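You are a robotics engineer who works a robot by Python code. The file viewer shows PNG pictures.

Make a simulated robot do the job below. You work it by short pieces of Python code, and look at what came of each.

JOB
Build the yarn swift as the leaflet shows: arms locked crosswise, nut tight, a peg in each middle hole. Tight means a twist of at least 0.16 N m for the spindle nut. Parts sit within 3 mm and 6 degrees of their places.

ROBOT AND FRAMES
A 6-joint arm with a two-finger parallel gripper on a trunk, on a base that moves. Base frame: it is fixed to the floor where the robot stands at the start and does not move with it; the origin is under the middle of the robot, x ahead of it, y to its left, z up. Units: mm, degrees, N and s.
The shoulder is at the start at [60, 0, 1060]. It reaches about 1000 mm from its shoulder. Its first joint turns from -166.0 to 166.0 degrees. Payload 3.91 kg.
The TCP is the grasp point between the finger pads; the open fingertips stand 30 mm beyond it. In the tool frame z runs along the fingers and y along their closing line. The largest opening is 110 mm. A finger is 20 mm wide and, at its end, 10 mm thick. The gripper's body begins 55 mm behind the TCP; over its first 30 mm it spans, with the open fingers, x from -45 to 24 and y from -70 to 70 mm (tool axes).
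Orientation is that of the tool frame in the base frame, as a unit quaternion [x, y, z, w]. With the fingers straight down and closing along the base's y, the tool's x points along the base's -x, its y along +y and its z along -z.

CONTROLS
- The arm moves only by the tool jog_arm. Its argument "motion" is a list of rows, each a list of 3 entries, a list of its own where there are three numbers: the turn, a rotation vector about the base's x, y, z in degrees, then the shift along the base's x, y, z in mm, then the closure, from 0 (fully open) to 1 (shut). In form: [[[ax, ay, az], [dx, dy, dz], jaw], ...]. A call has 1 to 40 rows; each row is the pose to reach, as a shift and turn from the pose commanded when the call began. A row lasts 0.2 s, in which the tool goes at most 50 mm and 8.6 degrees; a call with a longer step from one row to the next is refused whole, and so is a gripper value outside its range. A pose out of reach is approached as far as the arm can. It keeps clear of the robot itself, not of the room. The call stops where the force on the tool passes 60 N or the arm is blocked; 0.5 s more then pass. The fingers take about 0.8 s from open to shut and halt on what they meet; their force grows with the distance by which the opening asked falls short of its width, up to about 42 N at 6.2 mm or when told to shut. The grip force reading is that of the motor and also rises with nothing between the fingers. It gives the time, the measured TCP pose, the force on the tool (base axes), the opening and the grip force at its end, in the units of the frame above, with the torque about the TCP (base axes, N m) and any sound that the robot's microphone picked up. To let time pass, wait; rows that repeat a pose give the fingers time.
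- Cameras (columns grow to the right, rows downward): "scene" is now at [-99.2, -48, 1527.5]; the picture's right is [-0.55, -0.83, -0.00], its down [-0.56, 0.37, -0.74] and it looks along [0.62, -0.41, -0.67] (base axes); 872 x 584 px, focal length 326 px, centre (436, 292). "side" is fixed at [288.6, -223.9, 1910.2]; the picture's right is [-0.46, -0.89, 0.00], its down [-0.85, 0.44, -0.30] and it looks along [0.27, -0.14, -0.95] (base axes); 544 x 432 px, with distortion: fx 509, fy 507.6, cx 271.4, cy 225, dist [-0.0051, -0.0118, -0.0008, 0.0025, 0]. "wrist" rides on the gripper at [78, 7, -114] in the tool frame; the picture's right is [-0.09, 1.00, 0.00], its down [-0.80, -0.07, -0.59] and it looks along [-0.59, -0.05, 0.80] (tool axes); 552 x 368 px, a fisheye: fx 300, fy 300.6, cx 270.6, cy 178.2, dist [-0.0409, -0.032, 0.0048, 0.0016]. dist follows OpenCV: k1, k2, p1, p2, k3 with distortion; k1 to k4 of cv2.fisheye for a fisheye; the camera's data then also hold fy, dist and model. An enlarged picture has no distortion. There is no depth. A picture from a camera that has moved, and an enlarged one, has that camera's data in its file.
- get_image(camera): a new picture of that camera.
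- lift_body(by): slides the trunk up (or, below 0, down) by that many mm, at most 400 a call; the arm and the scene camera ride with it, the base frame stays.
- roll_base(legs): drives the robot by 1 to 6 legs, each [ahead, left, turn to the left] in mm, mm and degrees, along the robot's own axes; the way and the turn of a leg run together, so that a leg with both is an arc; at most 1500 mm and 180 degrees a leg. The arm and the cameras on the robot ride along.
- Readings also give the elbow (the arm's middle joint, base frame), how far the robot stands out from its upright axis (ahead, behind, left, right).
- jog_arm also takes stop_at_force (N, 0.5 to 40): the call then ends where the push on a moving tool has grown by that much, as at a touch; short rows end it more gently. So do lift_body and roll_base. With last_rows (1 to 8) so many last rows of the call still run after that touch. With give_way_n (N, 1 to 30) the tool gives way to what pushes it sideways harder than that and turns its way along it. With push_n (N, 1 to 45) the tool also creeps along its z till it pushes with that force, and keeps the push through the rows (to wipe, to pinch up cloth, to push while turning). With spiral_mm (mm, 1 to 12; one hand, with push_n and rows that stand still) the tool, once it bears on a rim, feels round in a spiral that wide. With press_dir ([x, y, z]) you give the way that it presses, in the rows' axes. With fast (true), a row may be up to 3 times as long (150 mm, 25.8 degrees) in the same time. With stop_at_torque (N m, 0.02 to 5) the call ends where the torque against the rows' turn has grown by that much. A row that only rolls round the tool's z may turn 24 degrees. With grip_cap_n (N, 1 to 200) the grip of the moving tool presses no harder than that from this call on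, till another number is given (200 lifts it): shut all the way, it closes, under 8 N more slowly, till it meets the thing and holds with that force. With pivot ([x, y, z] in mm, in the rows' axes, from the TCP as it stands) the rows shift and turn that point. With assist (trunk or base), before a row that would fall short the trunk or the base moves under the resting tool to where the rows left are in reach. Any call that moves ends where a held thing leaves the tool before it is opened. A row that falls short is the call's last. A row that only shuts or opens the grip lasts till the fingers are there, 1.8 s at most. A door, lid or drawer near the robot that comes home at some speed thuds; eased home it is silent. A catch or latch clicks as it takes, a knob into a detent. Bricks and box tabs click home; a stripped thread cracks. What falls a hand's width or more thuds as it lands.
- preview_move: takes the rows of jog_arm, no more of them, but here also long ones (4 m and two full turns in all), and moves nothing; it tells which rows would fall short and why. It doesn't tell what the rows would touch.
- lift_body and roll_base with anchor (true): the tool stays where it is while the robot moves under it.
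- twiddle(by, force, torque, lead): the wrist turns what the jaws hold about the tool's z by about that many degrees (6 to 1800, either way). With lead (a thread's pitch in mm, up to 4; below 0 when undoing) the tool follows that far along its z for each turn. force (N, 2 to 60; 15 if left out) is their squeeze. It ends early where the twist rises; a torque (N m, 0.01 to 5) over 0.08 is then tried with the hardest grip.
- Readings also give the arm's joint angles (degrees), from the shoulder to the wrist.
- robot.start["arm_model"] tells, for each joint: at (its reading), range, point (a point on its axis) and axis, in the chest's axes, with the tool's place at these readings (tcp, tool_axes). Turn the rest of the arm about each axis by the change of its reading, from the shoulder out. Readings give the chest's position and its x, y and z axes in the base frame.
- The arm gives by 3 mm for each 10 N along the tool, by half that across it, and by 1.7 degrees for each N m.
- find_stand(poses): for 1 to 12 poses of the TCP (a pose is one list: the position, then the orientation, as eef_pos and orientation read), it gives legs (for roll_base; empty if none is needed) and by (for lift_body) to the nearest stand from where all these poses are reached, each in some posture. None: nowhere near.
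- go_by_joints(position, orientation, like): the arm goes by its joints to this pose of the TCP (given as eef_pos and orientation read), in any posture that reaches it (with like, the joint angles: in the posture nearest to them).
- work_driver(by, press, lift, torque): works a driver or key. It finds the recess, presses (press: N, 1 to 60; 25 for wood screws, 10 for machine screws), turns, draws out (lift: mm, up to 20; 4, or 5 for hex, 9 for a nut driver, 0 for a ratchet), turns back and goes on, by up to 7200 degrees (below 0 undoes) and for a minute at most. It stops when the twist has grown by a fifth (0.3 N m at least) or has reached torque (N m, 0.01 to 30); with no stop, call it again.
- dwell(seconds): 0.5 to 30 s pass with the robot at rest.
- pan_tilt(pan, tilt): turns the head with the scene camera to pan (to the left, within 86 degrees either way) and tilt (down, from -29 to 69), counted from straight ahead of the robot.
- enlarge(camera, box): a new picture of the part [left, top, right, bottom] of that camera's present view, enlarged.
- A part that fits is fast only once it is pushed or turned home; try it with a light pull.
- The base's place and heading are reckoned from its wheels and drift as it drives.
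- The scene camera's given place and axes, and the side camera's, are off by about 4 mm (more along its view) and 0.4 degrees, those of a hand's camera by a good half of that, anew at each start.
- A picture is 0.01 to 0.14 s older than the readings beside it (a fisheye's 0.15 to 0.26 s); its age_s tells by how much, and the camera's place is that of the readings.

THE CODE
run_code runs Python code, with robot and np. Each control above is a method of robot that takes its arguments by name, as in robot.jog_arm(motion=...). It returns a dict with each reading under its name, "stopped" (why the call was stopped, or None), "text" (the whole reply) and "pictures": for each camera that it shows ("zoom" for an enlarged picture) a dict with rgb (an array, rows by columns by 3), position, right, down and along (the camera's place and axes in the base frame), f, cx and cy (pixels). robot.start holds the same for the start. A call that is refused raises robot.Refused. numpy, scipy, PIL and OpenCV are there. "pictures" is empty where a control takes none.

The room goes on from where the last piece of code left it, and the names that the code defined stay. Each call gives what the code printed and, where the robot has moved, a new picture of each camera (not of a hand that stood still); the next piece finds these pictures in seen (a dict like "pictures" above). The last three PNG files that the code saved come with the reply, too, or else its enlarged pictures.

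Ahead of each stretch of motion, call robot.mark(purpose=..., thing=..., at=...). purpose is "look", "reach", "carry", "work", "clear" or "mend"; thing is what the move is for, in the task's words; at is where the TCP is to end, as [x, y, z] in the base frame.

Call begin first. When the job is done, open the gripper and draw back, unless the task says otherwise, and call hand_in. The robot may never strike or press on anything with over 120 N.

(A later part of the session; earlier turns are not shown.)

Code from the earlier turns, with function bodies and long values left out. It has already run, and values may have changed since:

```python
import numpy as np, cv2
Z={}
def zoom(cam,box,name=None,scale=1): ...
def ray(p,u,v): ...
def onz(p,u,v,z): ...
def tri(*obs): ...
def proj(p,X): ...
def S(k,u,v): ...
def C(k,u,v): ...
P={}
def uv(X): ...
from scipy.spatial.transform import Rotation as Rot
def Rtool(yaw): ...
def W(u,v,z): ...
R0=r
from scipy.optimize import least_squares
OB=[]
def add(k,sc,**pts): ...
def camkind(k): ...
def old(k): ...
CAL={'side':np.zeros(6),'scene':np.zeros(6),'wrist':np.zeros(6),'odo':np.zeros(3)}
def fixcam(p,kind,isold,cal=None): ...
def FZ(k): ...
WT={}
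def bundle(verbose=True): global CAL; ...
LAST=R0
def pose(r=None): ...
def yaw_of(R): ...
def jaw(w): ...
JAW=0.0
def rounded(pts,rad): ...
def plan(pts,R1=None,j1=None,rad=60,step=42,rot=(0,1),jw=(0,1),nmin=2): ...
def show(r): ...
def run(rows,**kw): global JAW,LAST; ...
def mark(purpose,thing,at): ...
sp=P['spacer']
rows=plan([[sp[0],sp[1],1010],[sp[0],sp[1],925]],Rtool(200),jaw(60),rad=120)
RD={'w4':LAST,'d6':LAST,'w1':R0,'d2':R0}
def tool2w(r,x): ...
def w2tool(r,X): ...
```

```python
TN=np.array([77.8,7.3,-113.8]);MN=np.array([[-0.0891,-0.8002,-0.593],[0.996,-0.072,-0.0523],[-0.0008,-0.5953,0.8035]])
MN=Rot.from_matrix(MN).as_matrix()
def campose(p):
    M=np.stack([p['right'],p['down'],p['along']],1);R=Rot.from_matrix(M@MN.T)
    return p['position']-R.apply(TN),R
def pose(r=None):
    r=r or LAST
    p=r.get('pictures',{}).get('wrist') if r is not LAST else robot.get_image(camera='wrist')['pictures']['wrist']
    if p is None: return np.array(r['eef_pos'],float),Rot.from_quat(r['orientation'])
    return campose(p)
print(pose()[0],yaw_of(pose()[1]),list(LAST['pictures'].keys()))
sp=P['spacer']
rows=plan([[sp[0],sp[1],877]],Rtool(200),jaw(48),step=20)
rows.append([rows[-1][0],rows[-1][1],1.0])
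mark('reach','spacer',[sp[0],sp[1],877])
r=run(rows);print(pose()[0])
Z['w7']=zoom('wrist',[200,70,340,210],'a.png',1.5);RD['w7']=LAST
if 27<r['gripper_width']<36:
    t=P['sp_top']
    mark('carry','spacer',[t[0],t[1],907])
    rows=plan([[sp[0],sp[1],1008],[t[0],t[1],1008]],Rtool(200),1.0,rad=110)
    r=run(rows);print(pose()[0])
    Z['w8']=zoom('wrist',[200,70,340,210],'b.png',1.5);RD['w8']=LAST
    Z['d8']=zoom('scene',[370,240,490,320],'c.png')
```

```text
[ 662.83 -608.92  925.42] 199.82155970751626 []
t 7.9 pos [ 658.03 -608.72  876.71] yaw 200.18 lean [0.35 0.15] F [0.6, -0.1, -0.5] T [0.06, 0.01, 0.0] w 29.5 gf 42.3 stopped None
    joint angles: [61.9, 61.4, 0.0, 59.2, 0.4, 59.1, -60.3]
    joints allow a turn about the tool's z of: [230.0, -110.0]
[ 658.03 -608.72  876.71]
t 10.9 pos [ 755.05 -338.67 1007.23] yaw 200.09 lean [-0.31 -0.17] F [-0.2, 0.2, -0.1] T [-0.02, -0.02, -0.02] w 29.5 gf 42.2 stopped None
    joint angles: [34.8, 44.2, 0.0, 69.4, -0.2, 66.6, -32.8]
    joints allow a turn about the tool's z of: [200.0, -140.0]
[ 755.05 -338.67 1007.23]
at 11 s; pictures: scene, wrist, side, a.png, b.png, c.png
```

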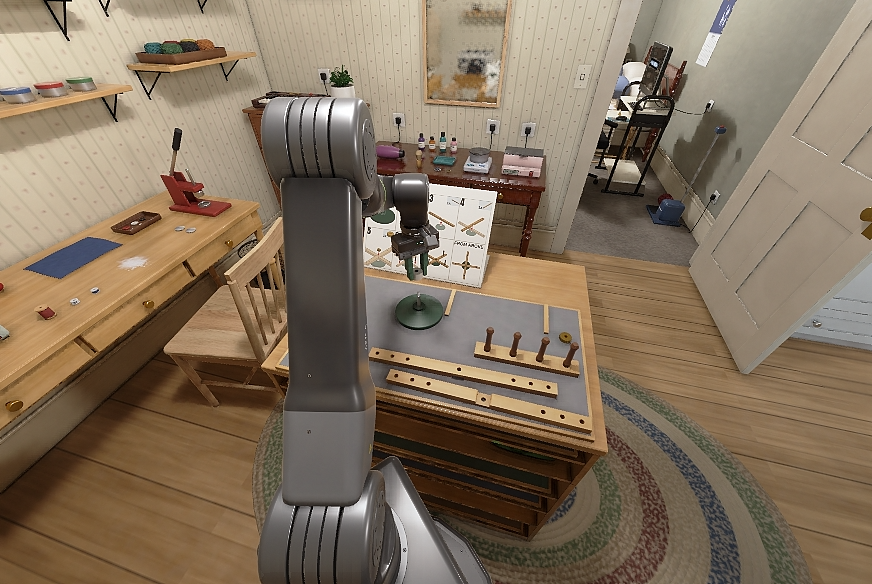

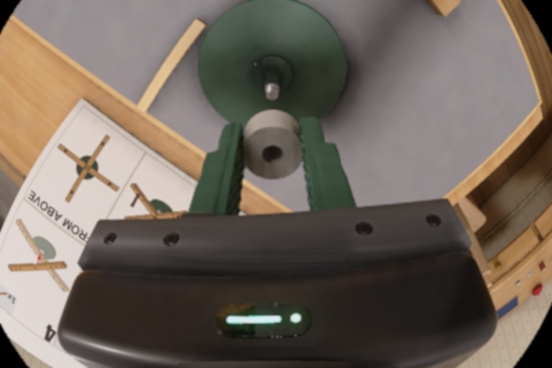

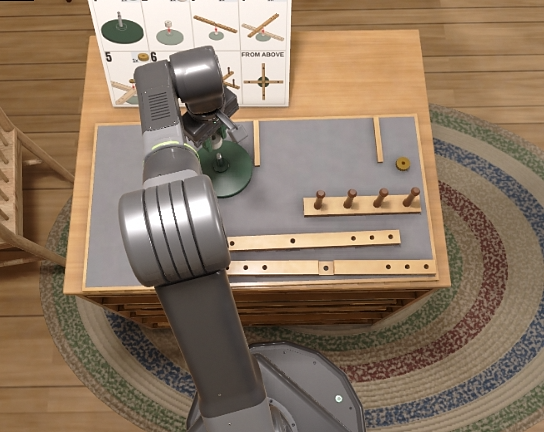

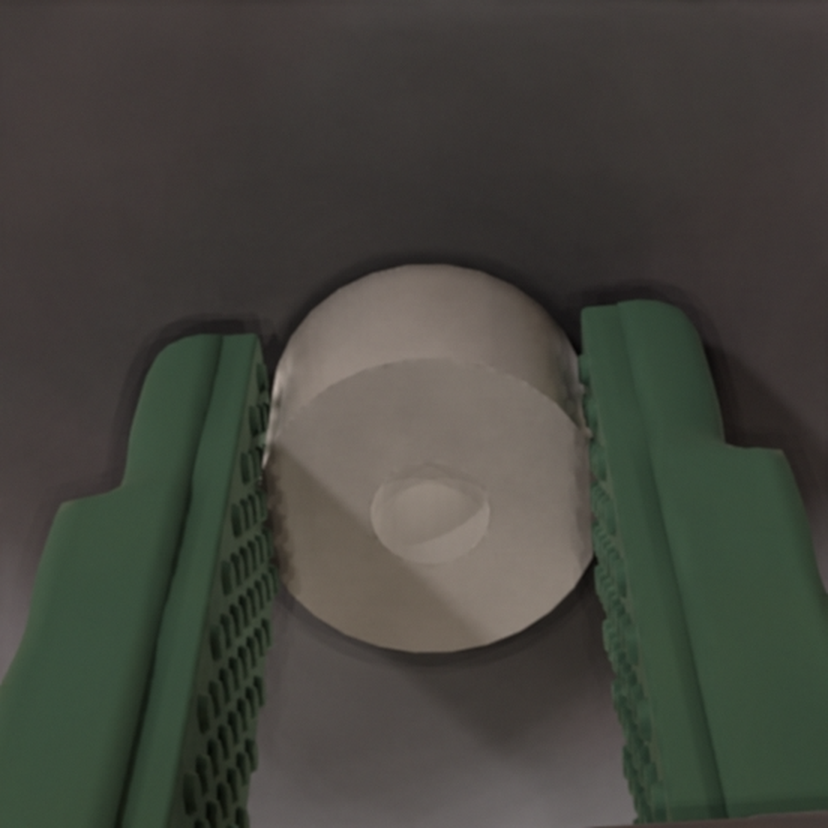

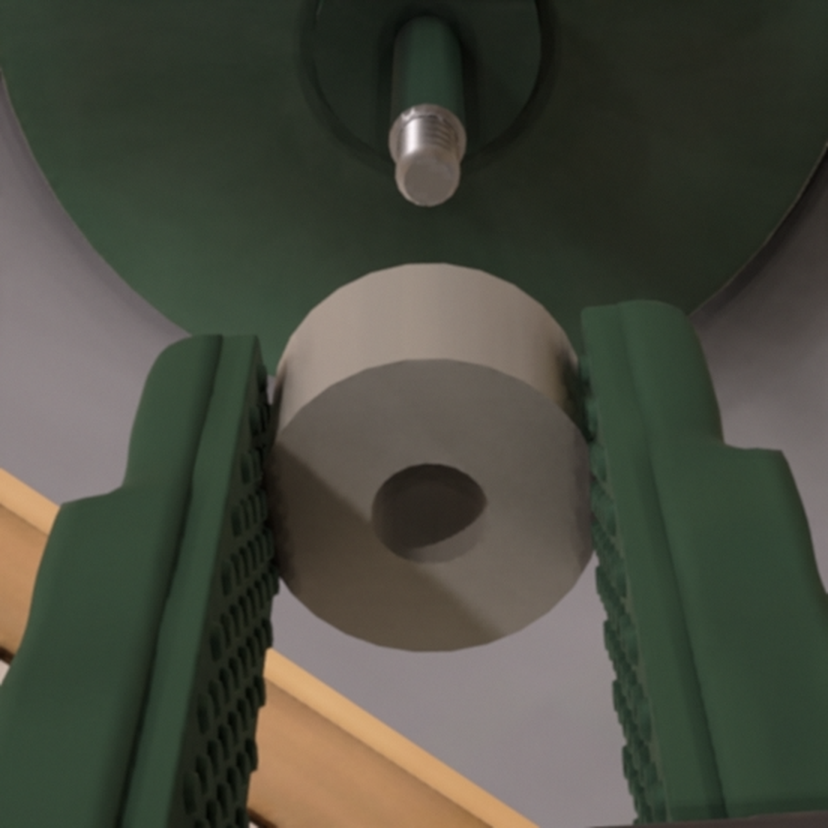

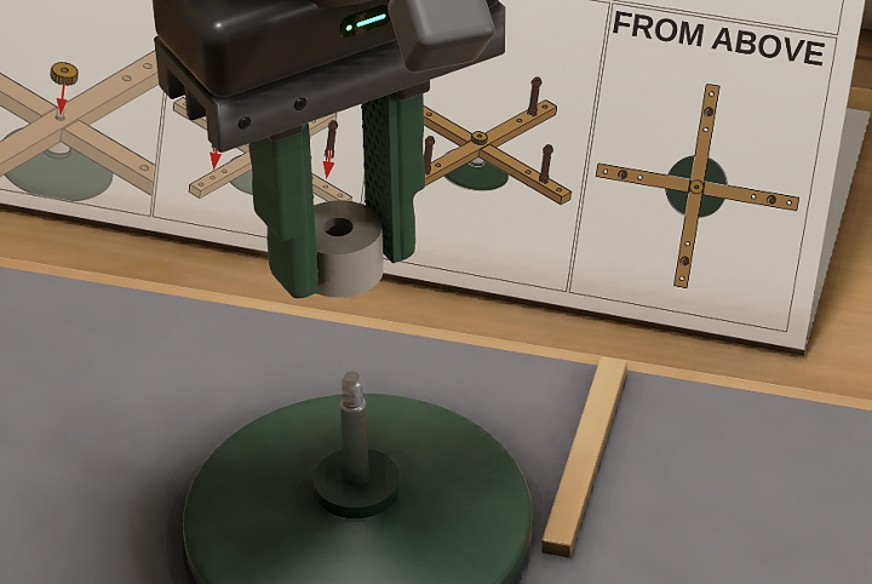

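```python
for k in ('w4','w7','w8'):
    r=RD[k];p,R=campose(Z[k]);Re=Rot.from_quat(r['orientation'])
    print(k,'eef',r['eef_pos'],np.degrees(Re.as_matrix()[:2,2]),round(yaw_of(Re),2),'cam',p,np.degrees(R.as_matrix()[:2,2]),r['chest position'],r['chest axes'],r['joint angles'])
def toolcam(p):
    q=dict(p);q.update(position=TN.copy(),right=MN[:,0],down=MN[:,1],along=MN[:,2]);return fixcam(q,'wrist',False)
def TZ(k): return toolcam(Z[k])
def fitcircle(p,pts,z,sc=1):
    X=np.array([onz(p,u/sc,v/sc,z)[:2] for u,v in pts])
    A=np.c_[2*X,np.ones(len(X))];s=np.linalg.lstsq(A,(X**2).sum(1),rcond=None)[0]
    c=s[:2];rr=np.sqrt(s[2]+c@c);return c,2*rr,np.std(np.linalg.norm(X-c,axis=1))
print('fingers',[ (proj(TZ('w8'),[x,y*(29.5/2+.6),30])*1.5).round(1) for y in(-1,1) for x in (9.5,-9.5)])
print('fingers w4',[ (proj(TZ('w4'),[x,y*(60.6/2+.6),30])*1.5).round(1) for y in(-1,1) for x in (9.5,-9.5)])
print('fingers w1',[ (proj(TZ('w1'),[x,y*(110.2/2+.6),30])*1.5).round(1) for y in(-1,1) for x in (9.5,-9.5)])
for z in (13,14,15,16): print(z,fitcircle(TZ('w8'),[(430,358),(320,392),(545,394),(430,651),(310,612),(560,603)],z,1.5),onz(TZ('w8'),430.5/1.5,513/1.5,z))
for z in (62,63,64): print(z,fitcircle(TZ('w4'),[(422,231),(305,341),(540,341),(422,452)],z,1.5))
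for z in (80,81,82): print(z,onz(TZ('w8'),428/1.5,183/1.5,z))
print(onz(FZ('w8'),428/1.5,183/1.5,P['sp_top'][2]),onz(FZ('w7'),430.5/1.5,513/1.5,P['spacer'][2]))
print(tri((FZ('w8'),428/1.5,183/1.5),(FZ('d8'),351,376)),tri((FZ('w8'),430.5/1.5,513/1.5),(FZ('d8'),340,227)))
```

```text
w4 eef [662.4, -608.5, 926.1] [-0.13  0.09] 199.92 cam [ 662.83 -608.92  925.42] [-0.07  0.03] [154.9, -170.3, 1059.9] [[0.9276, 0.3735, -0.0005], [-0.3735, 0.9276, 0.0021], [0.0013, -0.0018, 1.0]] [61.6, 57.8, 0.0, 57.5, 0.0, 64.8, -59.4]
w7 eef [660.0, -608.4, 876.6] [0.32 0.17] 200.04 cam [ 658.03 -608.72  876.71] [0.35 0.15] [155.0, -170.3, 1059.9] [[0.9276, 0.3735, -0.0006], [-0.3735, 0.9276, 0.0022], [0.0014, -0.0018, 1.0]] [61.9, 61.4, 0.0, 59.2, 0.4, 59.1, -60.3]
w8 eef [755.3, -340.6, 1007.9] [-0.34 -0.06] 200.04 cam [ 755.05 -338.67 1007.23] [-0.31 -0.17] [154.2, -170.5, 1060.3] [[0.9276, 0.3735, -0.0011], [-0.3735, 0.9276, 0.0013], [0.0015, -0.0008, 1.0]] [34.8, 44.2, 0.0, 69.4, -0.2, 66.6, -32.8]
fingers [array([243.6, 323. ]), array([271.4, 492.2]), array([564.5, 297.8]), array([570.8, 470.4])]
fingers w4 [array([133.5, 407.6]), array([166. , 549.7]), array([681.7, 364.5]), array([677.5, 512.5])]
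fingers w1 [array([128.2, 136.3]), array([197. , 344.1]), array([1596.4,   20.9]), array([1567. ,  244.4])]
13 (array([-2.81,  1.54]), np.float64(31.60198072427306), np.float64(0.07085599453220637)) [-2.69  1.57 13.  ]
14 (array([-3.44,  1.49]), np.float64(31.849518068103883), np.float64(0.07141100735985398)) [-3.32  1.52 14.  ]
15 (array([-4.07,  1.44]), np.float64(32.09705541193473), np.float64(0.07196602018750259)) [-3.95  1.47 15.  ]
16 (array([-4.7 ,  1.39]), np.float64(32.34459275576554), np.float64(0.07252103301515096)) [-4.58  1.42 16.  ]
62 (array([-0.06,  1.17]), np.float64(31.61013871919104), np.float64(0.003100167815424825))
63 (array([-0.5 ,  1.13]), np.float64(31.78906520628529), np.float64(0.0031177160502340725))
64 (array([-0.94,  1.1 ]), np.float64(31.96799169337953), np.float64(0.00313526428504239))
80 [ 2.52  1.84 80.  ]
81 [ 2.13  1.81 81.  ]
82 [ 1.75  1.78 82.  ]
[ 751.93 -337.97  926.38] [ 660.79 -606.09  862.62]
(array([ 751.47, -338.8 ,  926.77]), [0.83, 0.83]) (array([ 754.86, -337.77,  996.46]), [1.2, 1.2])
at 11 s; pictures: none, as the robot has not moved
```

```python
Z['d9']=zoom('scene',[385,255,455,302],'a.png')
Z['w9']=zoom('wrist',[235,40,310,115],'b.png',1.5);RD['w9']=LAST;RD['d9']=LAST;RD['d8']=LAST
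Z['w10']=zoom('wrist',[20,90,190,260],'c.png',1.5);RD['w10']=LAST
```

```text
at 11 s; pictures: a.png, b.png, c.png
```

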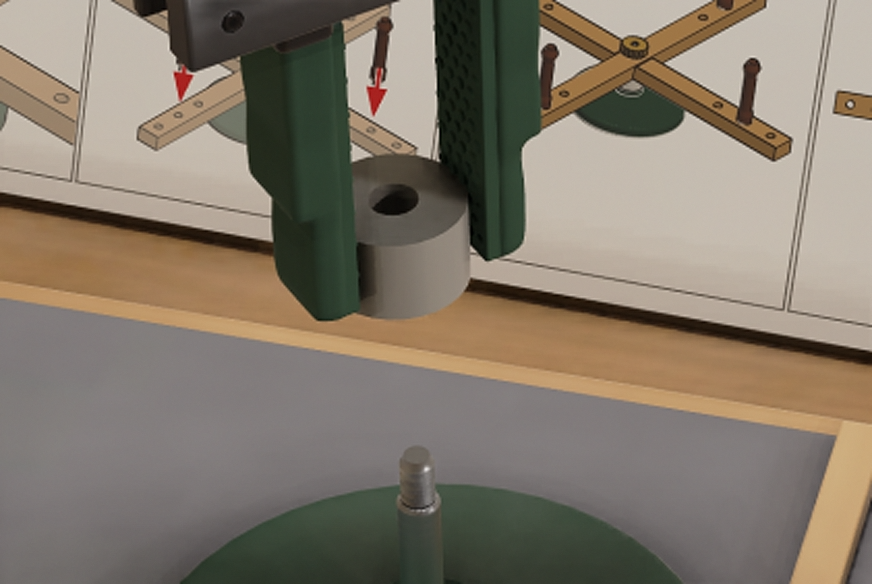

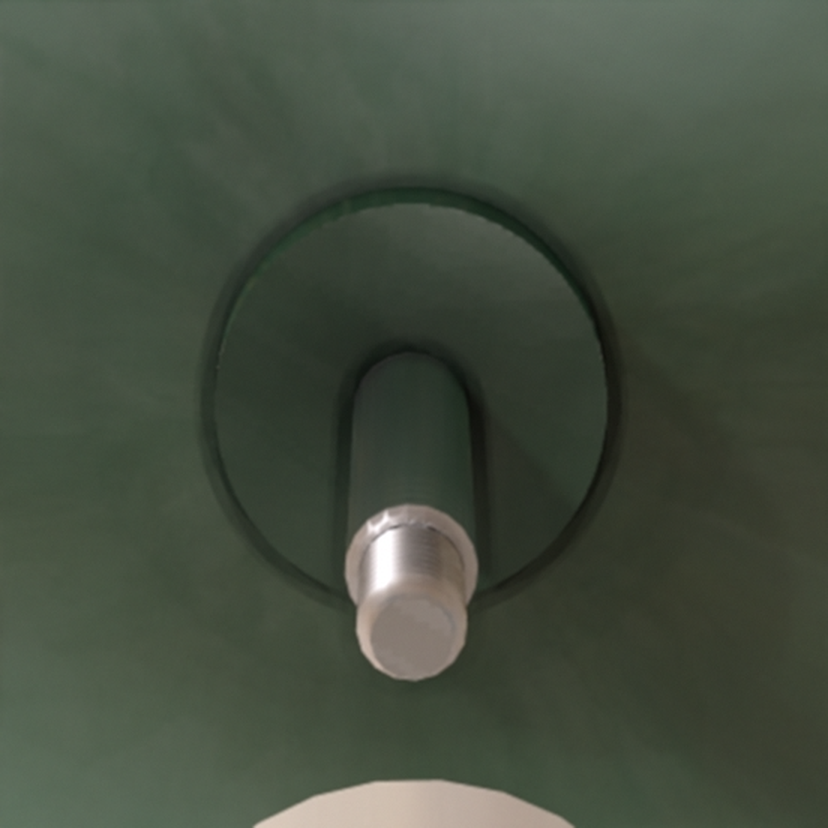

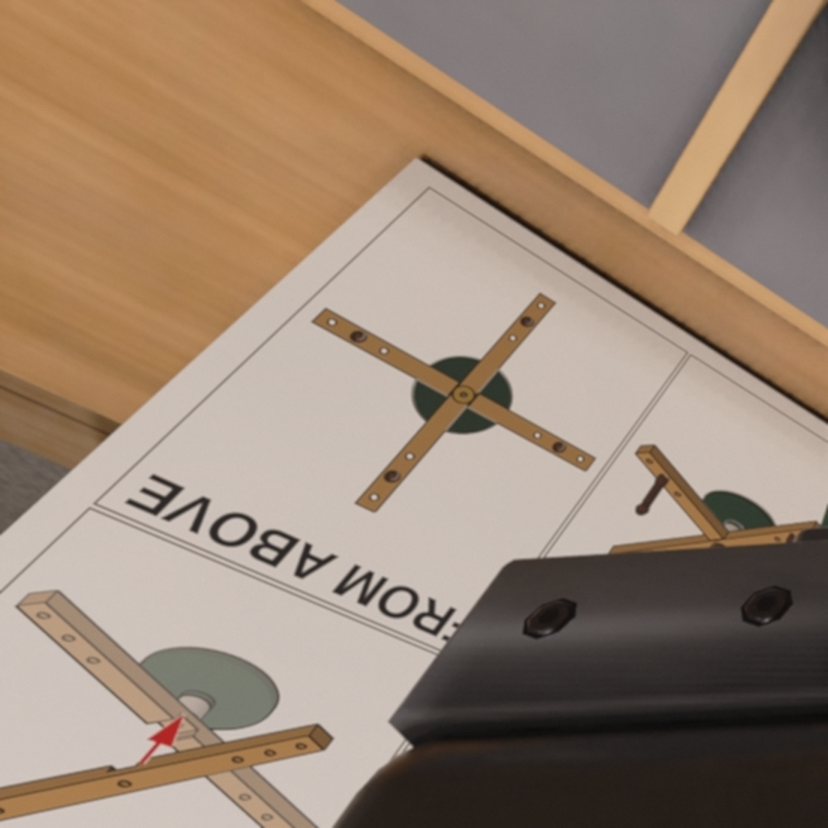

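```python
add('w9',1.5,sp_top=(412,638),sp_collar=(411.5,405))
add('d9',1,sp_top=(416,454.5));add('d8',1,sp_collar=(356,479),L_c=(697,187),L_k=(787,331))
add('w10',1.5,L_c=(463.5,394.5),L_k=(429,188));add('s6',2,L_c=(839,287),L_k=(983,436),l_nut=(542,270))
add('d9',1,l_nut=(634,44));add('c5',1,l_nut=(581,195))
add('w8',1.5,T_spacer=(430.5,513),Fpm=(257,336),Fpp=(582,309));add('d9',1,T_spacer=(394,199.5),Fpm=(488,260),Fpp=(359,312))
add('w7',1.5,spacer=(430.5,513))
add('w4',1.5,Fpm=(146,419),Fmm=(177,565),Fpp=(697,375),Fmp=(691,528))
add('w1',1.5,Fpm=(149,152),Fmm=(215,358))
add('d6',1,Fpm=(512,330),Fmm=(479,302));add('d2',1,Fpm=(555,157),Fmm=(515,122),Fpp=(184,323))
for k in ('w2','w3','d1','d4','d5'):RD[k]=R0
for k in ('w5','w6'):RD[k]=RD['w4']
RD['w0']=robot.start
WT.update(w9=0.12,w8=0.12,w7=0.4,d9=0.2,w10=0.4,w0=1.0)
FG=np.array([9.3,0.6,30.]);REST={};OFF={}
def restpose0(r):
    t=r['t']
    if t not in REST:
        ks=[k for k in RD if RD[k]['t']==t and k[0]=='w']
        p1,R1=np.array(r['eef_pos'],float),Rot.from_quat(r['orientation'])
        p2,R2=campose(Z[ks[0]]) if ks else (p1,R1)
        REST[t]=((p1+p2)/2,Rot.from_rotvec((R2*R1.inv()).as_rotvec()/2)*R1)
    return REST[t]
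def restpose(r,off=None):
    off=OFF if off is None else off
    p,R=restpose0(r);o=off.get(r['t'],np.zeros(6));return p+o[:3],Rot.from_rotvec(np.radians(o[3:]))*R
def FZ(k,cal=None,off=None):
    if k[0]=='w':
        p,R=restpose(RD[k],off);M=R.as_matrix()@MN;q=dict(Z[k]);q.update(position=p+R.apply(TN),right=M[:,0],down=M[:,1],along=M[:,2])
        return fixcam(q,'wrist',old(k),cal)
    return fixcam(Z[k],camkind(k),old(k),cal)
def bundle(pr=()):
    global CAL,FG,OFF
    names=sorted({o[0] for o in OB if o[0][0]!='F'});names=[n for n in names if sum(o[0]==n for o in OB)>1]
    ob=[o for o in OB if o[0] in names or o[0][0]=='F'];keys=sorted({o[1] for o in ob})
    ts=sorted({RD[o[1]]['t'] for o in ob if o[1][0]=='w' or o[0][0]=='F' or o[0][:2]=='T_'})
    X0=[]
    for n in names:
        if n in P: X0.append(P[n]);continue
        oo=[o for o in OB if o[0]==n];X=tri(*[(FZ(k),u,v) for m,k,u,v in oo])[0]
        if n[:2]=='T_': p,R=restpose(RD[oo[0][1]]);X=R.inv().apply(X-p)
        X0.append(X)
    nt=len(ts);ni={n:i for i,n in enumerate(names)}
    def unpack(x): return {'side':x[:6],'scene':x[6:12],'wrist':x[12:18],'odo':x[18:21]},x[21:24],dict(zip(ts,x[24:24+6*nt].reshape(-1,6))),x[24+6*nt:].reshape(-1,3)
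    def errs(x):
        cal,fg,off,X=unpack(x);cams={k:FZ(k,cal,off) for k in keys};e=[];rp={}
        for n,k,u,v in ob:
            c=cams[k]
            if n[0]=='F' or n[:2]=='T_':
                r=RD[k]
                if r['t'] not in rp: p,R=restpose(r,off);rp[r['t']]=(p,R.as_matrix())
                p,M=rp[r['t']]
                loc=X[ni[n]] if n[0]=='T' else np.array([fg[0]*(1 if n[1]=='p' else -1),(r['gripper_width']/2+fg[1])*(1 if n[2]=='p' else -1),fg[2]])
                Xi=p+M@loc
            else: Xi=X[ni[n]]
            e.append((proj(c,Xi)-[u,v])*((Xi-c['position'])@c['along'])/c['f'])
        return np.array(e)
    w=np.array([max(WT.get(o[1],0.5 if o[1] in('w0','w3') else 0.22),0.35 if o[0][0]=='F' else 0) for o in ob])
    def res(x):
        return np.concatenate([(errs(x)/w[:,None]).ravel(),x[:3]/[3,3,5],x[3:6]/0.3,x[6:9]/[3,3,5],x[9:12]/0.3,x[12:15]/[1.5,1.5,2.5],x[15:18]/0.25,x[18:21]/[4,4,0.4],(x[21:24]-[9.5,0.5,30])/[1,1,0.4],(x[24:24+6*nt].reshape(-1,6)/[.8,.8,.6,.08,.08,.08]).ravel()])
    s=least_squares(res,np.concatenate([CAL['side'],CAL['scene'],CAL['wrist'],CAL['odo'],FG]+[OFF.get(t,np.zeros(6)) for t in ts]+[np.ravel(X0)]),loss='soft_l1',f_scale=2,max_nfev=12)
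    CAL,FG,OFF,X=unpack(s.x);e=errs(s.x)
    for n,x in zip(names,X):P[n]=x
    print(CAL,FG);print(OFF)
    for k in keys: print(k,np.sqrt(np.mean([ (ee**2).sum() for ee,o in zip(e,ob) if o[1]==k])).round(2),end='; ')
    print();print('worst',[(o[0],o[1],ee.round(1).tolist()) for ee,o,ww in zip(e,ob,w) if np.linalg.norm(ee)>2.5*ww])
    for n in (pr or names): print(n,P[n],uv(P[n]))
P.pop('l_nut')
bundle()
p,R=restpose(LAST);print('tcp',p,'spacer',p+R.apply(P['T_spacer']),'tip',P['sp_top'])
```

```text
{'side': array([-0.56,  3.19,  2.73, -0.19,  0.01, -0.08]), 'scene': array([-2.1 ,  0.1 ,  4.36,  0.27,  0.08, -0.04]), 'wrist': array([-1.26, -0.22, -1.23, -0.16,  0.  , -0.16]), 'odo': array([ 0.55, -0.39, -0.23])} [ 9.52  0.85 29.97]
{0.0: array([ 0.03, -0.57,  0.03, -0.03,  0.  ,  0.01]), 2.0: array([-0.31,  0.99,  0.46,  0.07,  0.02,  0.06]), 5.6: array([ 0.13,  0.43, -0.39, -0.02,  0.01, -0.02]), 7.9: array([ 0.35, -0.82,  0.05, -0.  , -0.  , -0.  ]), 10.9: array([-0.33, -0.21, -0.02,  0.02, -0.03, -0.04])}
c1 0.39; c2 0.17; c3 0.08; c4 0.1; c5 0.28; d1 0.15; d2 0.58; d4 0.12; d5 0.08; d6 0.33; d8 0.31; d9 0.27; s1 0.17; s2 0.26; s3 0.08; s4 0.23; s5 0.07; s6 0.1; w0 0.64; w1 0.2; w10 0.17; w2 0.11; w3 0.65; w4 0.44; w5 0.34; w7 0.21; w8 0.09; w9 0.06; 
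worst [('peg4', 'c1', [0.7, 0.0]), ('Fmm', 'd2', [-0.3, -0.9])]
A_c [ 441.82 -435.47  850.76] [200.79 586.96 850.76]
A_l1 [ 501.26 -320.28  860.2 ] [ 71.22 590.56 860.2 ]
A_l2 [ 519.87 -284.98  859.99] [ 31.34 592.03 859.99]
A_l3 [ 538.18 -249.43  860.09] [ -8.64 593.11 860.09]
A_r1 [ 382.12 -550.78  859.43] [330.58 583.17 859.43]
A_r2 [ 363.72 -586.32  859.36] [370.59 582.   859.36]
A_r3 [ 345.29 -621.6   859.41] [410.37 580.7  859.41]
B_c [ 525.16 -400.08  859.93] [132.77 646.71 859.93]
B_l1 [ 580.48 -282.74  859.99] [  3.03 645.67 859.99]
B_l2 [ 597.43 -246.56  860.05] [-36.91 645.25 860.05]
B_l3 [ 614.41 -210.45  860.21] [-76.81 644.89 860.21]
B_r1 [ 469.99 -517.41  859.93] [262.41 647.88 859.93]
B_r2 [ 453.   -553.56  859.82] [302.35 648.24 859.82]
B_r3 [ 436.02 -589.64  859.72] [342.23 648.59 859.72]
L_c [ 883.36 -515.95  889.94] [  81.83 1019.72  889.94]
L_k [ 835.4  -547.03  840.89] [130.64 989.98 840.89]
T_spacer [-1.98  0.13 14.25] [ 0.74 -1.85 14.25]
l_nut [ 932.06 -428.11  896.14] [ -18.44 1025.51  896.14]
nut [ 571.42 -707.77  855.05] [389.95 821.83 855.05]
peg1 [ 569.79 -485.96  938.52] [190.79 724.17 938.52]
peg2 [ 541.78 -544.58  937.95] [255.76 724.34 937.95]
peg3 [ 513.75 -602.94  937.89] [320.5  724.4  937.89]
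peg4 [ 485.42 -661.45  937.86] [385.51 724.25 937.86]
sp_collar [ 750.46 -340.47  872.12] [-18.66 823.87 872.12]
sp_top [ 750.97 -340.49  925.4 ] [-18.86 824.34 925.4 ]
spacer [ 661.84 -608.56  861.73] [261.34 860.28 861.73]
tcp [ 754.85 -339.85 1007.55] spacer [ 756.59 -339.07  993.29] tip [ 750.97 -340.49  925.4 ]
at 11 s; pictures: none, as the robot has not moved
```

```python
def rel(d,rv=(0,0,0),j=None,n=None,step=20):
    d=np.array(d,float);rv=np.array(rv,float);j=JAW if j is None else j
    n=n or max(2,int(np.ceil(np.linalg.norm(d)/step*1.3)))
    f=(1-np.cos(np.pi*np.arange(1,n+1)/n))/2
    return [[[float(x) for x in rv*a],[float(x) for x in d*a],float(JAW+(j-JAW)*a)] for a in f]
cnt=[20]
def snap(cam,box,name=None,sc=None):
    cnt[0]+=1;k={'wrist':'w','scene':'d','side':'s'}[cam]+str(cnt[0])
    Z[k]=zoom(cam,box,name,sc or {'wrist':1.5,'scene':1,'side':2}[cam]);RD[k]=LAST;print(name,'=',k);return k
def around(cam,X,half,name=None,sc=None):
    p=robot.get_image(camera=cam)['pictures'][cam]
    p=fixcam(p,cam,cam=='side');u,v=proj(p,X);H,Wd=p['rgb'].shape[:2]
    hv=half*{'wrist':1,'scene':0.67,'side':0.8}[cam]
    u=np.clip(u,half,Wd-half);v=np.clip(v,hv,H-hv)
    return snap(cam,[int(round(x)) for x in (u-half,v-hv,u+half,v+hv)],name,sc)
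run(rel([-5.7,-1.5,-43]))
k1=snap('wrist',[200,60,340,200],'a.png');k2=around('scene',P['sp_top'],35,'b.png')
print(restpose(LAST)[0],campose(Z[k1])[0])
```

```text
t 11.9 pos [ 748.61 -340.39  967.25] yaw 200.03 lean [-0.14 -0.19] F [-0.4, -0.1, 1.0] T [-0.01, -0.01, 0.02] w 29.5 gf 42.0 stopped None
    joint angles: [35.0, 46.7, 0.0, 72.5, -0.2, 60.9, -32.9]
    joints allow a turn about the tool's z of: [200.0, -140.0]
a.png = w21
b.png = d22
[ 749.31 -339.95  966.72] [ 748.61 -340.39  967.25]
at 12 s; pictures: scene, wrist, side, a.png, b.png
```

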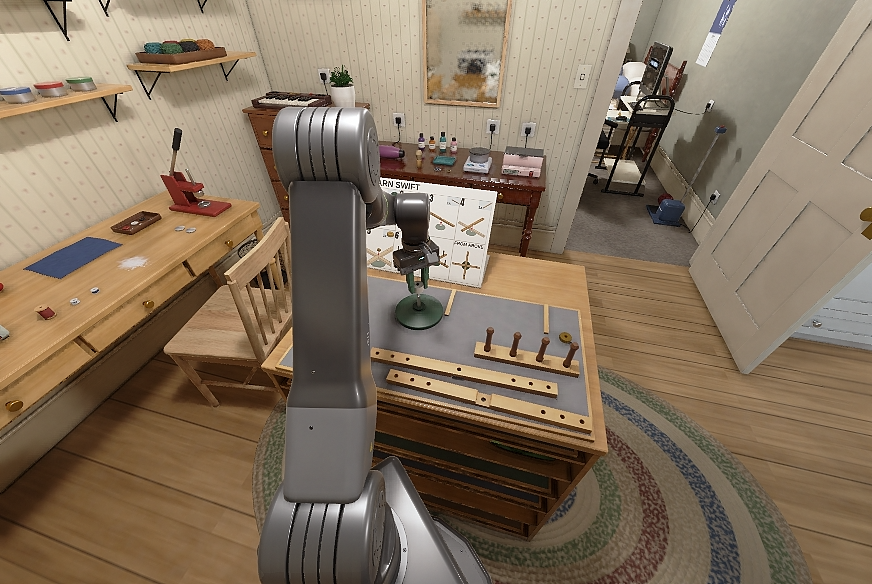

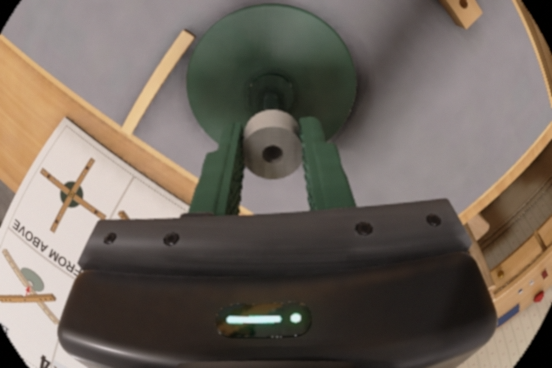

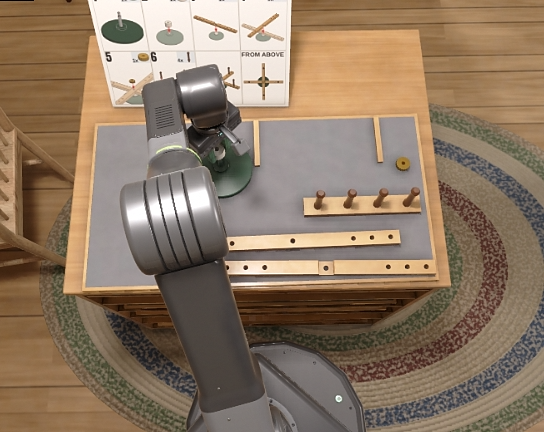

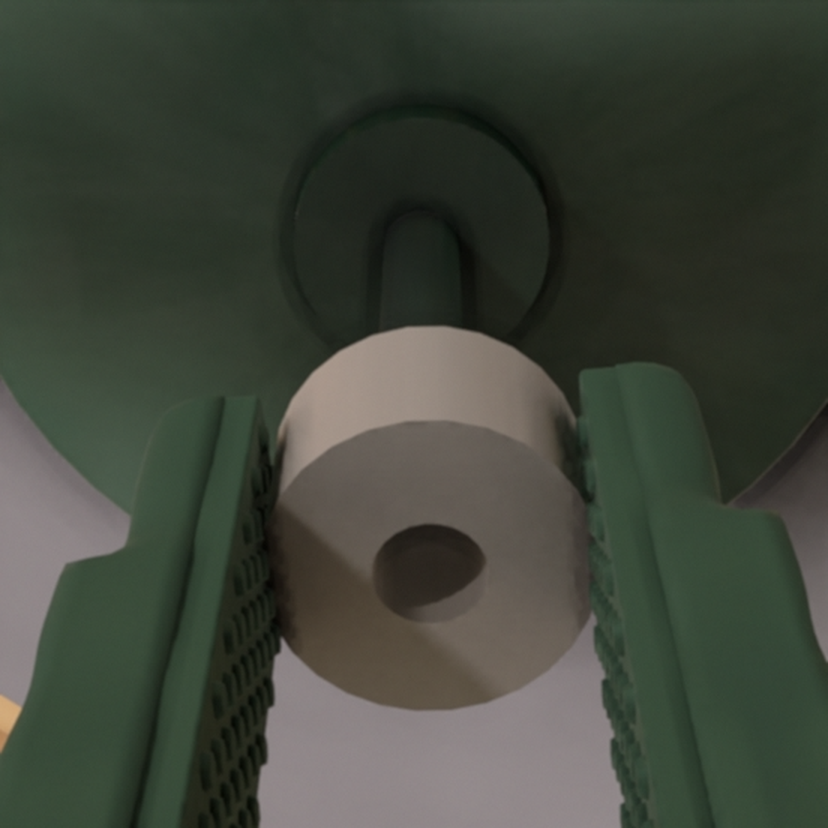

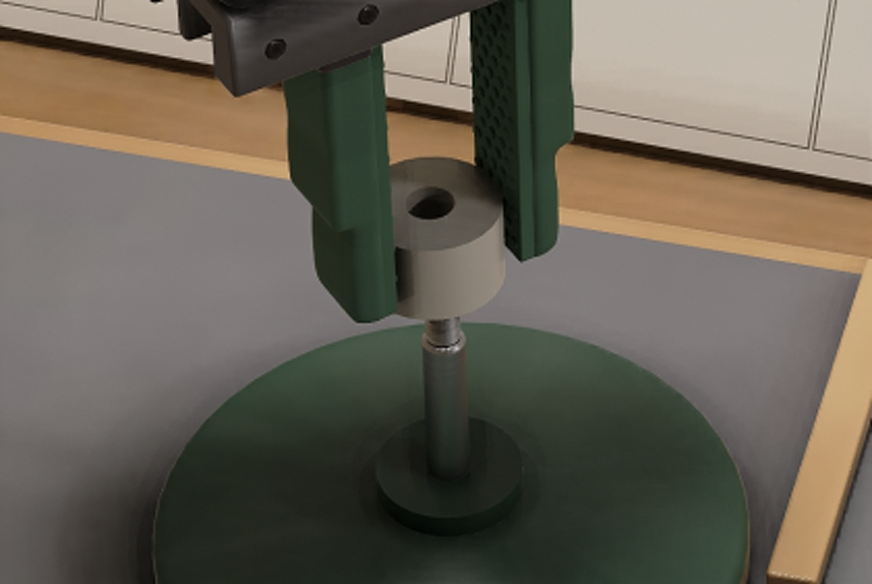

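```python
add(k1,1.5,T_spacer=(429.5,573),sp_collar=(420.5,244));add(k2,1,T_spacer=(430.5,202.5),sp_collar=(449,467),Fpm=(522,261),Fpp=(397,314))
WT[k1]=0.15
bundle(['sp_top','sp_collar','T_spacer'])
p,R=restpose(LAST);print('tcp',p,'spacer',p+R.apply(P['T_spacer']))
print(fitcircle(FZ(k1),[(293,240),(548,240),(420,116),(330,155),(510,153)],P['sp_collar'][2],1.5))
```

```text
{'side': array([-0.67,  3.18,  2.68, -0.2 ,  0.02, -0.08]), 'scene': array([-2.07, -0.06,  4.22,  0.26,  0.08, -0.03]), 'wrist': array([-1.29, -0.17, -1.47, -0.16,  0.01, -0.14]), 'odo': array([ 0.61, -0.44, -0.23])} [ 9.55  0.91 29.98]
{0.0: array([ 0.02, -0.61,  0.08, -0.04,  0.  ,  0.01]), 2.0: array([-0.27,  0.97,  0.56,  0.06,  0.04,  0.06]), 5.6: array([ 0.06,  0.49, -0.28, -0.02,  0.01, -0.02]), 7.9: array([ 0.34, -0.74,  0.05, -0.  , -0.  , -0.  ]), 10.9: array([-0.51, -0.21,  0.22,  0.02, -0.01, -0.04]), 11.9: array([ 0.19, -0.07, -0.52,  0.  , -0.02,  0.  ])}
c1 0.38; c2 0.18; c3 0.08; c4 0.1; c5 0.28; d1 0.15; d2 0.58; d22 0.27; d4 0.12; d5 0.09; d6 0.33; d8 0.3; d9 0.25; s1 0.17; s2 0.29; s3 0.08; s4 0.23; s5 0.07; s6 0.1; w0 0.63; w1 0.2; w10 0.16; w2 0.11; w21 0.05; w3 0.66; w4 0.44; w5 0.34; w7 0.19; w8 0.1; w9 0.05; 
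worst [('peg4', 'c1', [0.6, 0.0]), ('Fmm', 'd2', [-0.2, -0.9])]
sp_top [ 750.67 -340.49  925.83] [-18.73 824.07 925.83]
sp_collar [ 750.1  -340.45  872.61] [-18.52 823.53 872.61]
T_spacer [-1.96  0.13 14.15] [ 0.73 -1.83 14.15]
tcp [ 749.49 -340.01  966.21] spacer [ 751.24 -339.25  952.04]
(array([ 750.34, -340.37]), np.float64(33.60197034337384), np.float64(0.07562465573868295))
at 12 s; pictures: none, as the robot has not moved
```

```python
rows=[[[0,0,0],[-0.7,-1.2,-3],1.0]]+[[[0,0,0],[-0.7,-1.2,-float(z)],1.0] for z in list(range(8,58,5))+[56,58,60,62]]
run(rows,stop_at_force=7)
k1=snap('wrist',[200,60,340,200],'a.png');k2=around('scene',P['sp_top'],35,'b.png')
print(restpose(LAST)[0],campose(Z[k1])[0])
```

```text
t 13.6 pos [ 749.2  -343.39  944.51] yaw 200.08 lean [-0.34 -0.12] F [0.2, 1.4, -0.3] T [0.03, -0.02, -0.01] w 29.5 gf 42.1 stopped stopped in row 6: the force on the tool changed by as much as was asked; the commanded pose now lies on the row's line, as far along as the tool got
    joint angles: [35.2, 48.5, 0.0, 73.0, -0.1, 58.6, -33.2]
    joints allow a turn about the tool's z of: [200.0, -140.0]
    stopped in row 6: the force on the tool changed by as much as was asked; the commanded pose now lies on the row's line, as far along as the tool got
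a.png = w23
b.png = d24
[ 749.15 -342.94  944.91] [ 749.2  -343.39  944.51]
at 14 s; pictures: scene, wrist, side, a.png, b.png
```

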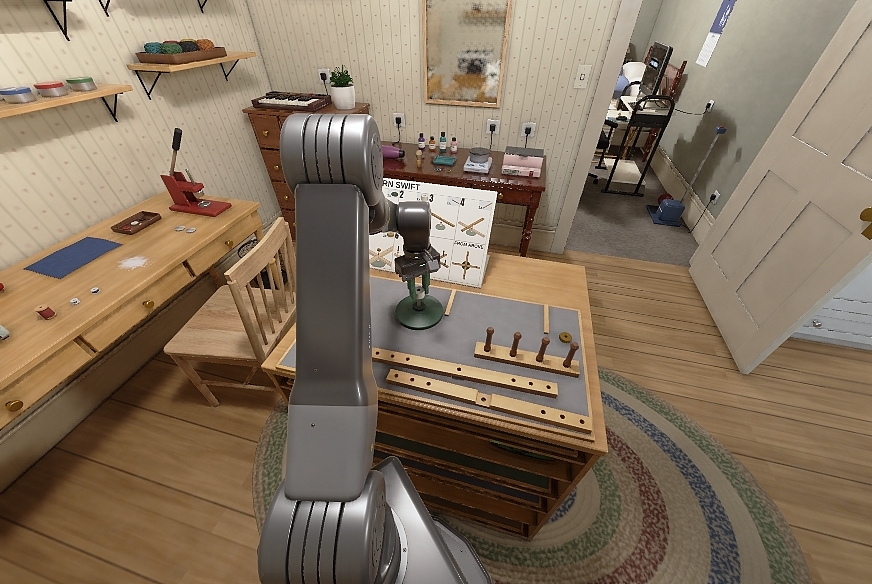

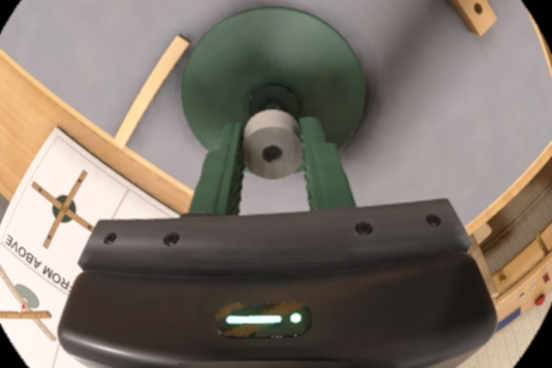

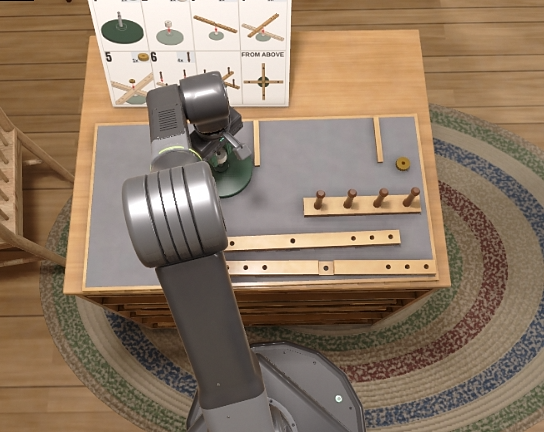

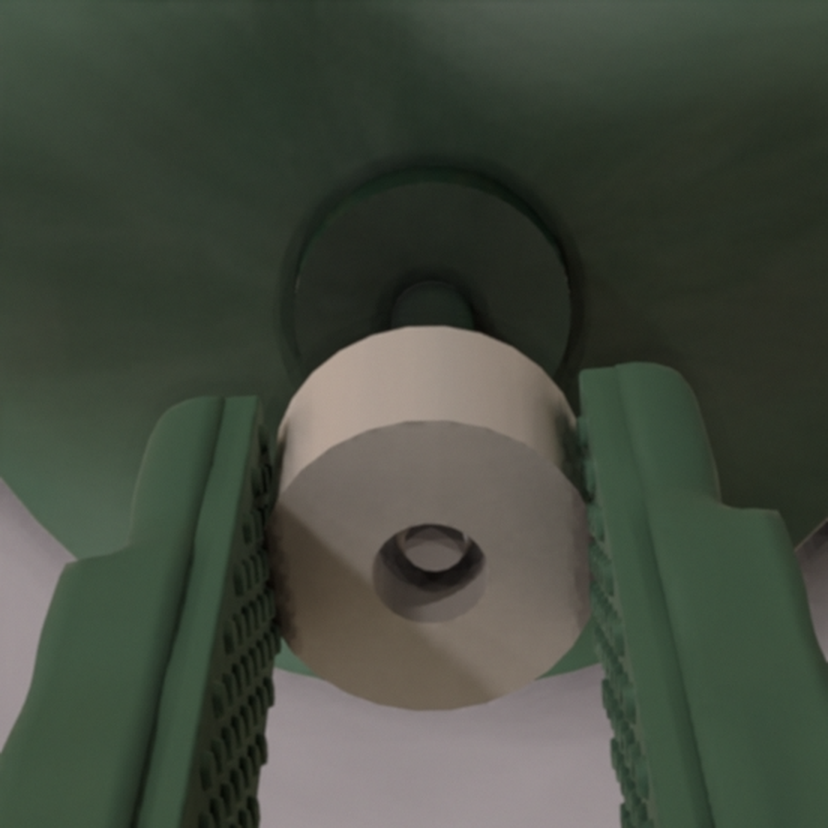

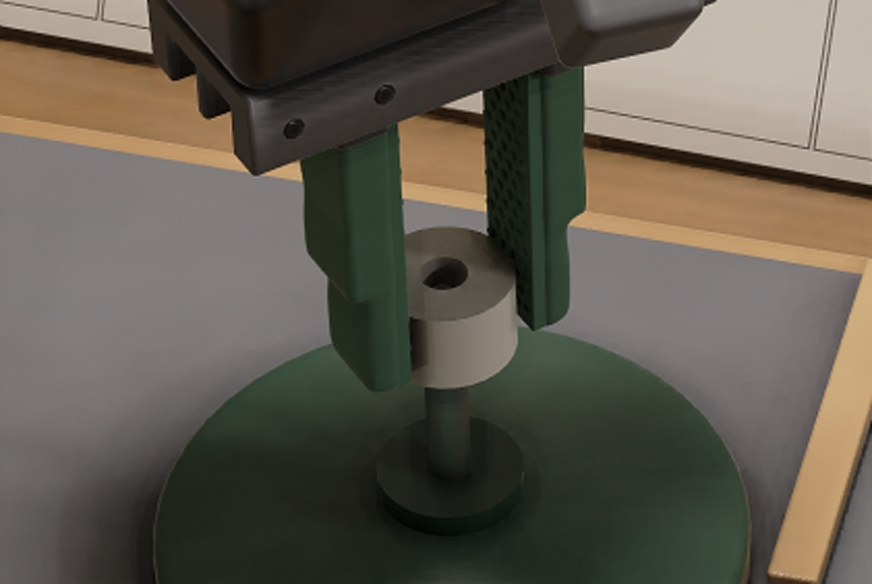

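```python
rows=[[[0,0,0],[0.1,0.6,-2],1.0]]+[[[0,0,0],[0.1,0.6,-float(z)],1.0] for z in list(range(7,35,5))+[34,36,38,40,42]]
run(rows,stop_at_force=7)
k1=snap('wrist',[200,60,340,200],'a.png');k2=around('scene',P['sp_top'],35,'b.png')
print(restpose(LAST)[0],campose(Z[k1])[0])
```

```text
t 16.9 pos [ 750.56 -340.98  906.07] yaw 200.16 lean [-0.3  -0.12] F [0.5, 0.0, 0.3] T [-0.04, 0.02, 0.01] w 29.5 gf 42.7 stopped stopped in row 12: the force on the tool changed by as much as was asked; the commanded pose now lies on the row's line, as far along as the tool got
    joint angles: [35.1, 51.9, 0.0, 74.1, -0.2, 54.1, -33.1]
    joints allow a turn about the tool's z of: [200.0, -140.0]
    stopped in row 12: the force on the tool changed by as much as was asked; the commanded pose now lies on the row's line, as far along as the tool got
a.png = w25
b.png = d26
[ 750.43 -341.34  906.78] [ 750.56 -340.98  906.07]
at 17 s; pictures: scene, wrist, side, a.png, b.png
```

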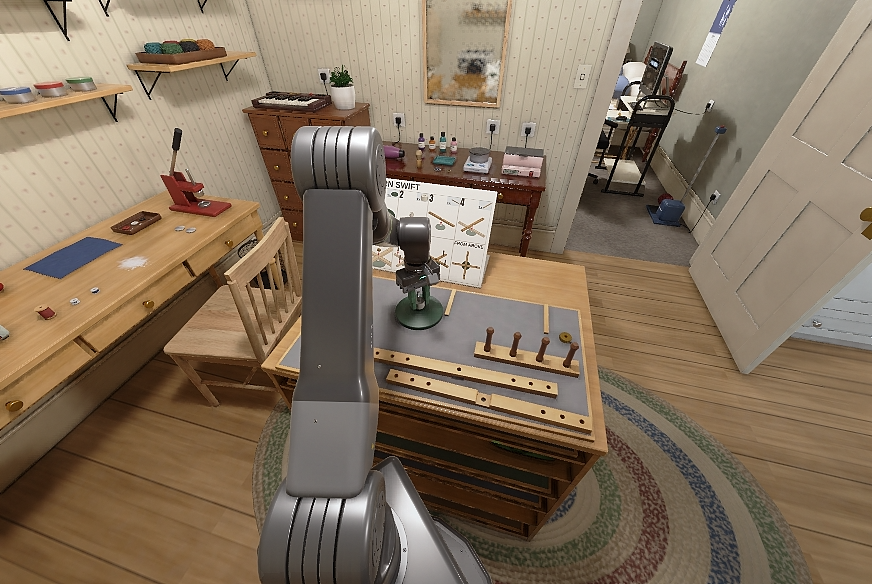

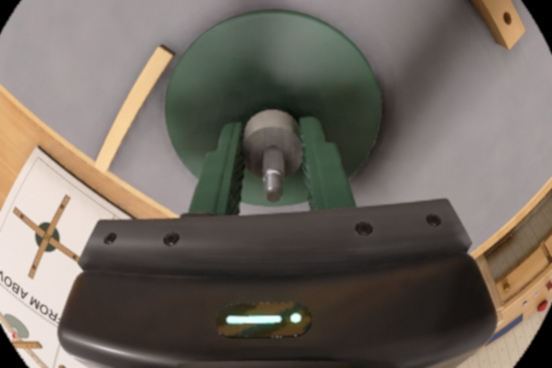

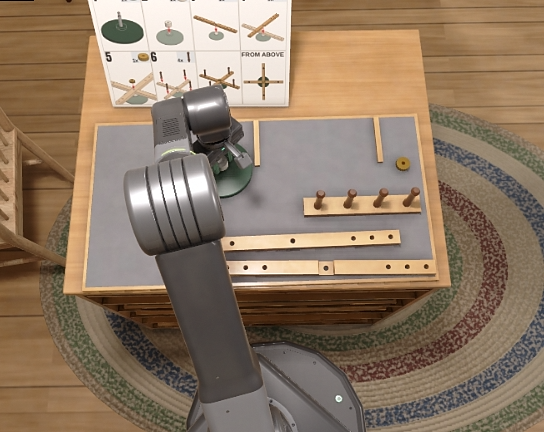

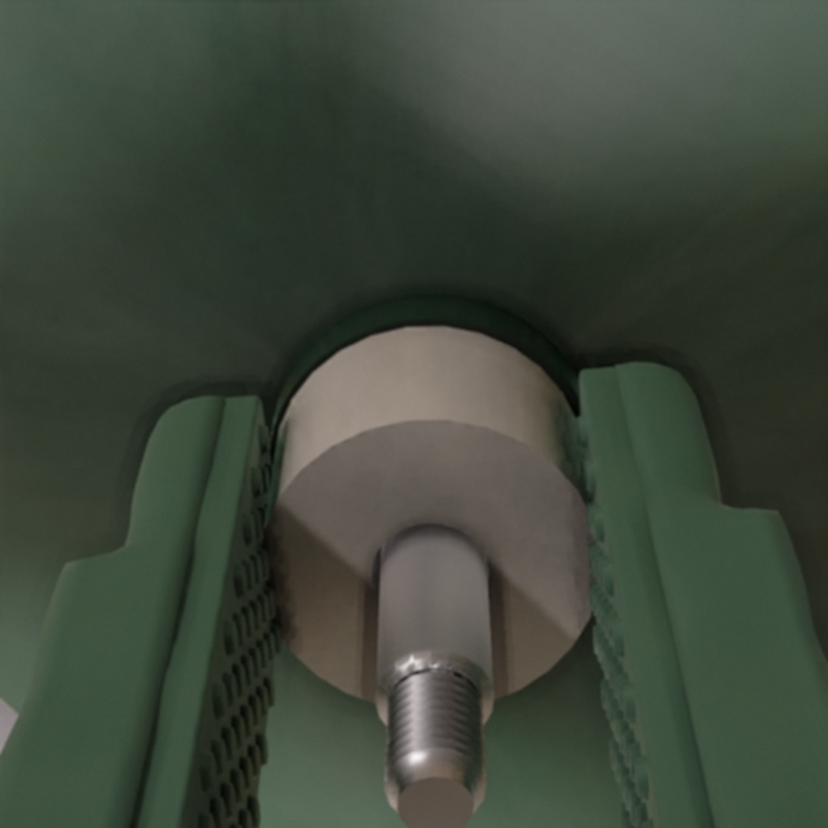

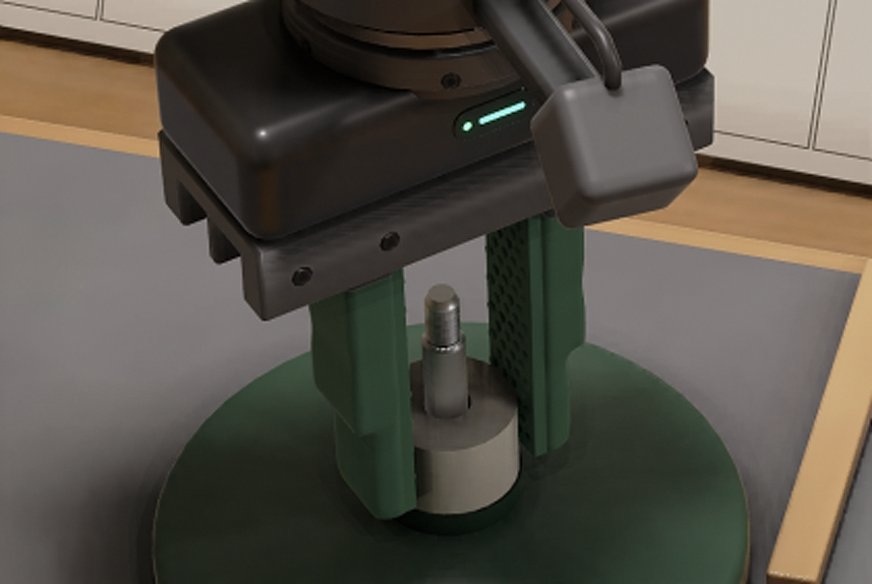

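```python
def pose(r=None):
    r=r or LAST
    p1,R1=np.array(r['eef_pos'],float),Rot.from_quat(r['orientation'])
    if r is LAST:
        p2,R2=campose(robot.get_image(camera='wrist')['pictures']['wrist'])
        return (p1+p2)/2,Rot.from_rotvec((R2*R1.inv()).as_rotvec()/2)*R1
    return p1,R1
def az(d): return np.degrees(np.arctan2(d[1],d[0]))%360
def dirv(a): return np.array([np.cos(np.radians(a)),np.sin(np.radians(a)),0])
def goto(pts,R1=None,j1=None,pre=(),post=(),**kw):
    global JAW
    j0=JAW
    if pre: JAW=pre[-1][2]
    rows=list(pre)+plan(pts,R1,j1,**kw);JAW=j0
    rows+= [[rows[-1][0],rows[-1][1],j] for j in post]
    pv=robot.preview_move(motion=rows)['text']
    if 'every row is in reach' not in pv: raise Exception(pv)
    return run(rows)
aA=az(P['A_r3']-P['A_l3']);gA=P['A_c']-30*dirv(aA);print(aA,gA)
p,R=pose()
mark('clear','spacer',[p[0],p[1],975])
run([[[0,0,0],[0,0,0],jaw(48)]])
mark('reach','lower arm',[gA[0],gA[1],875.5])
goto([[p[0],p[1],990],[gA[0],gA[1],990],[gA[0],gA[1],908]],Rtool(aA),jaw(46),rad=[40,70],rot=(0.15,0.85))
k1=snap('wrist',[180,10,360,190],'a.png');k2=around('scene',gA,45,'b.png');k3=around('side',P['sp_top'],40,'c.png')
```

```text
242.60096043778765 [ 455.48 -408.77  851.16]
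t 17.4 pos [ 749.92 -341.04  906.88] yaw 200.06 lean [-0.41 -0.  ] F [-0.3, 0.3, -0.4] T [-0.01, -0.02, 0.03] w 47.5 gf 0.0 stopped None
    mean force: [0.32, -0.24, 0.15]
    joint angles: [35.1, 52.0, 0.0, 74.0, -0.2, 54.2, -33.0]
    joints allow a turn about the tool's z of: [200.0, -140.0]
t 20.8 pos [ 453.97 -406.66  909.18] yaw 242.43 lean [ 0.22 -0.05] F [0.1, 0.2, -0.2] T [0.01, 0.01, 0.01] w 46.6 gf 0.0 stopped None
    joint angles: [58.1, 33.9, 0.0, 113.6, 0.2, 32.2, -98.7]
    joints allow a turn about the tool's z of: [270.0, -70.0]
a.png = w27
b.png = d28
c.png = s29
at 21 s; pictures: scene, wrist, side, a.png, b.png, c.png
```

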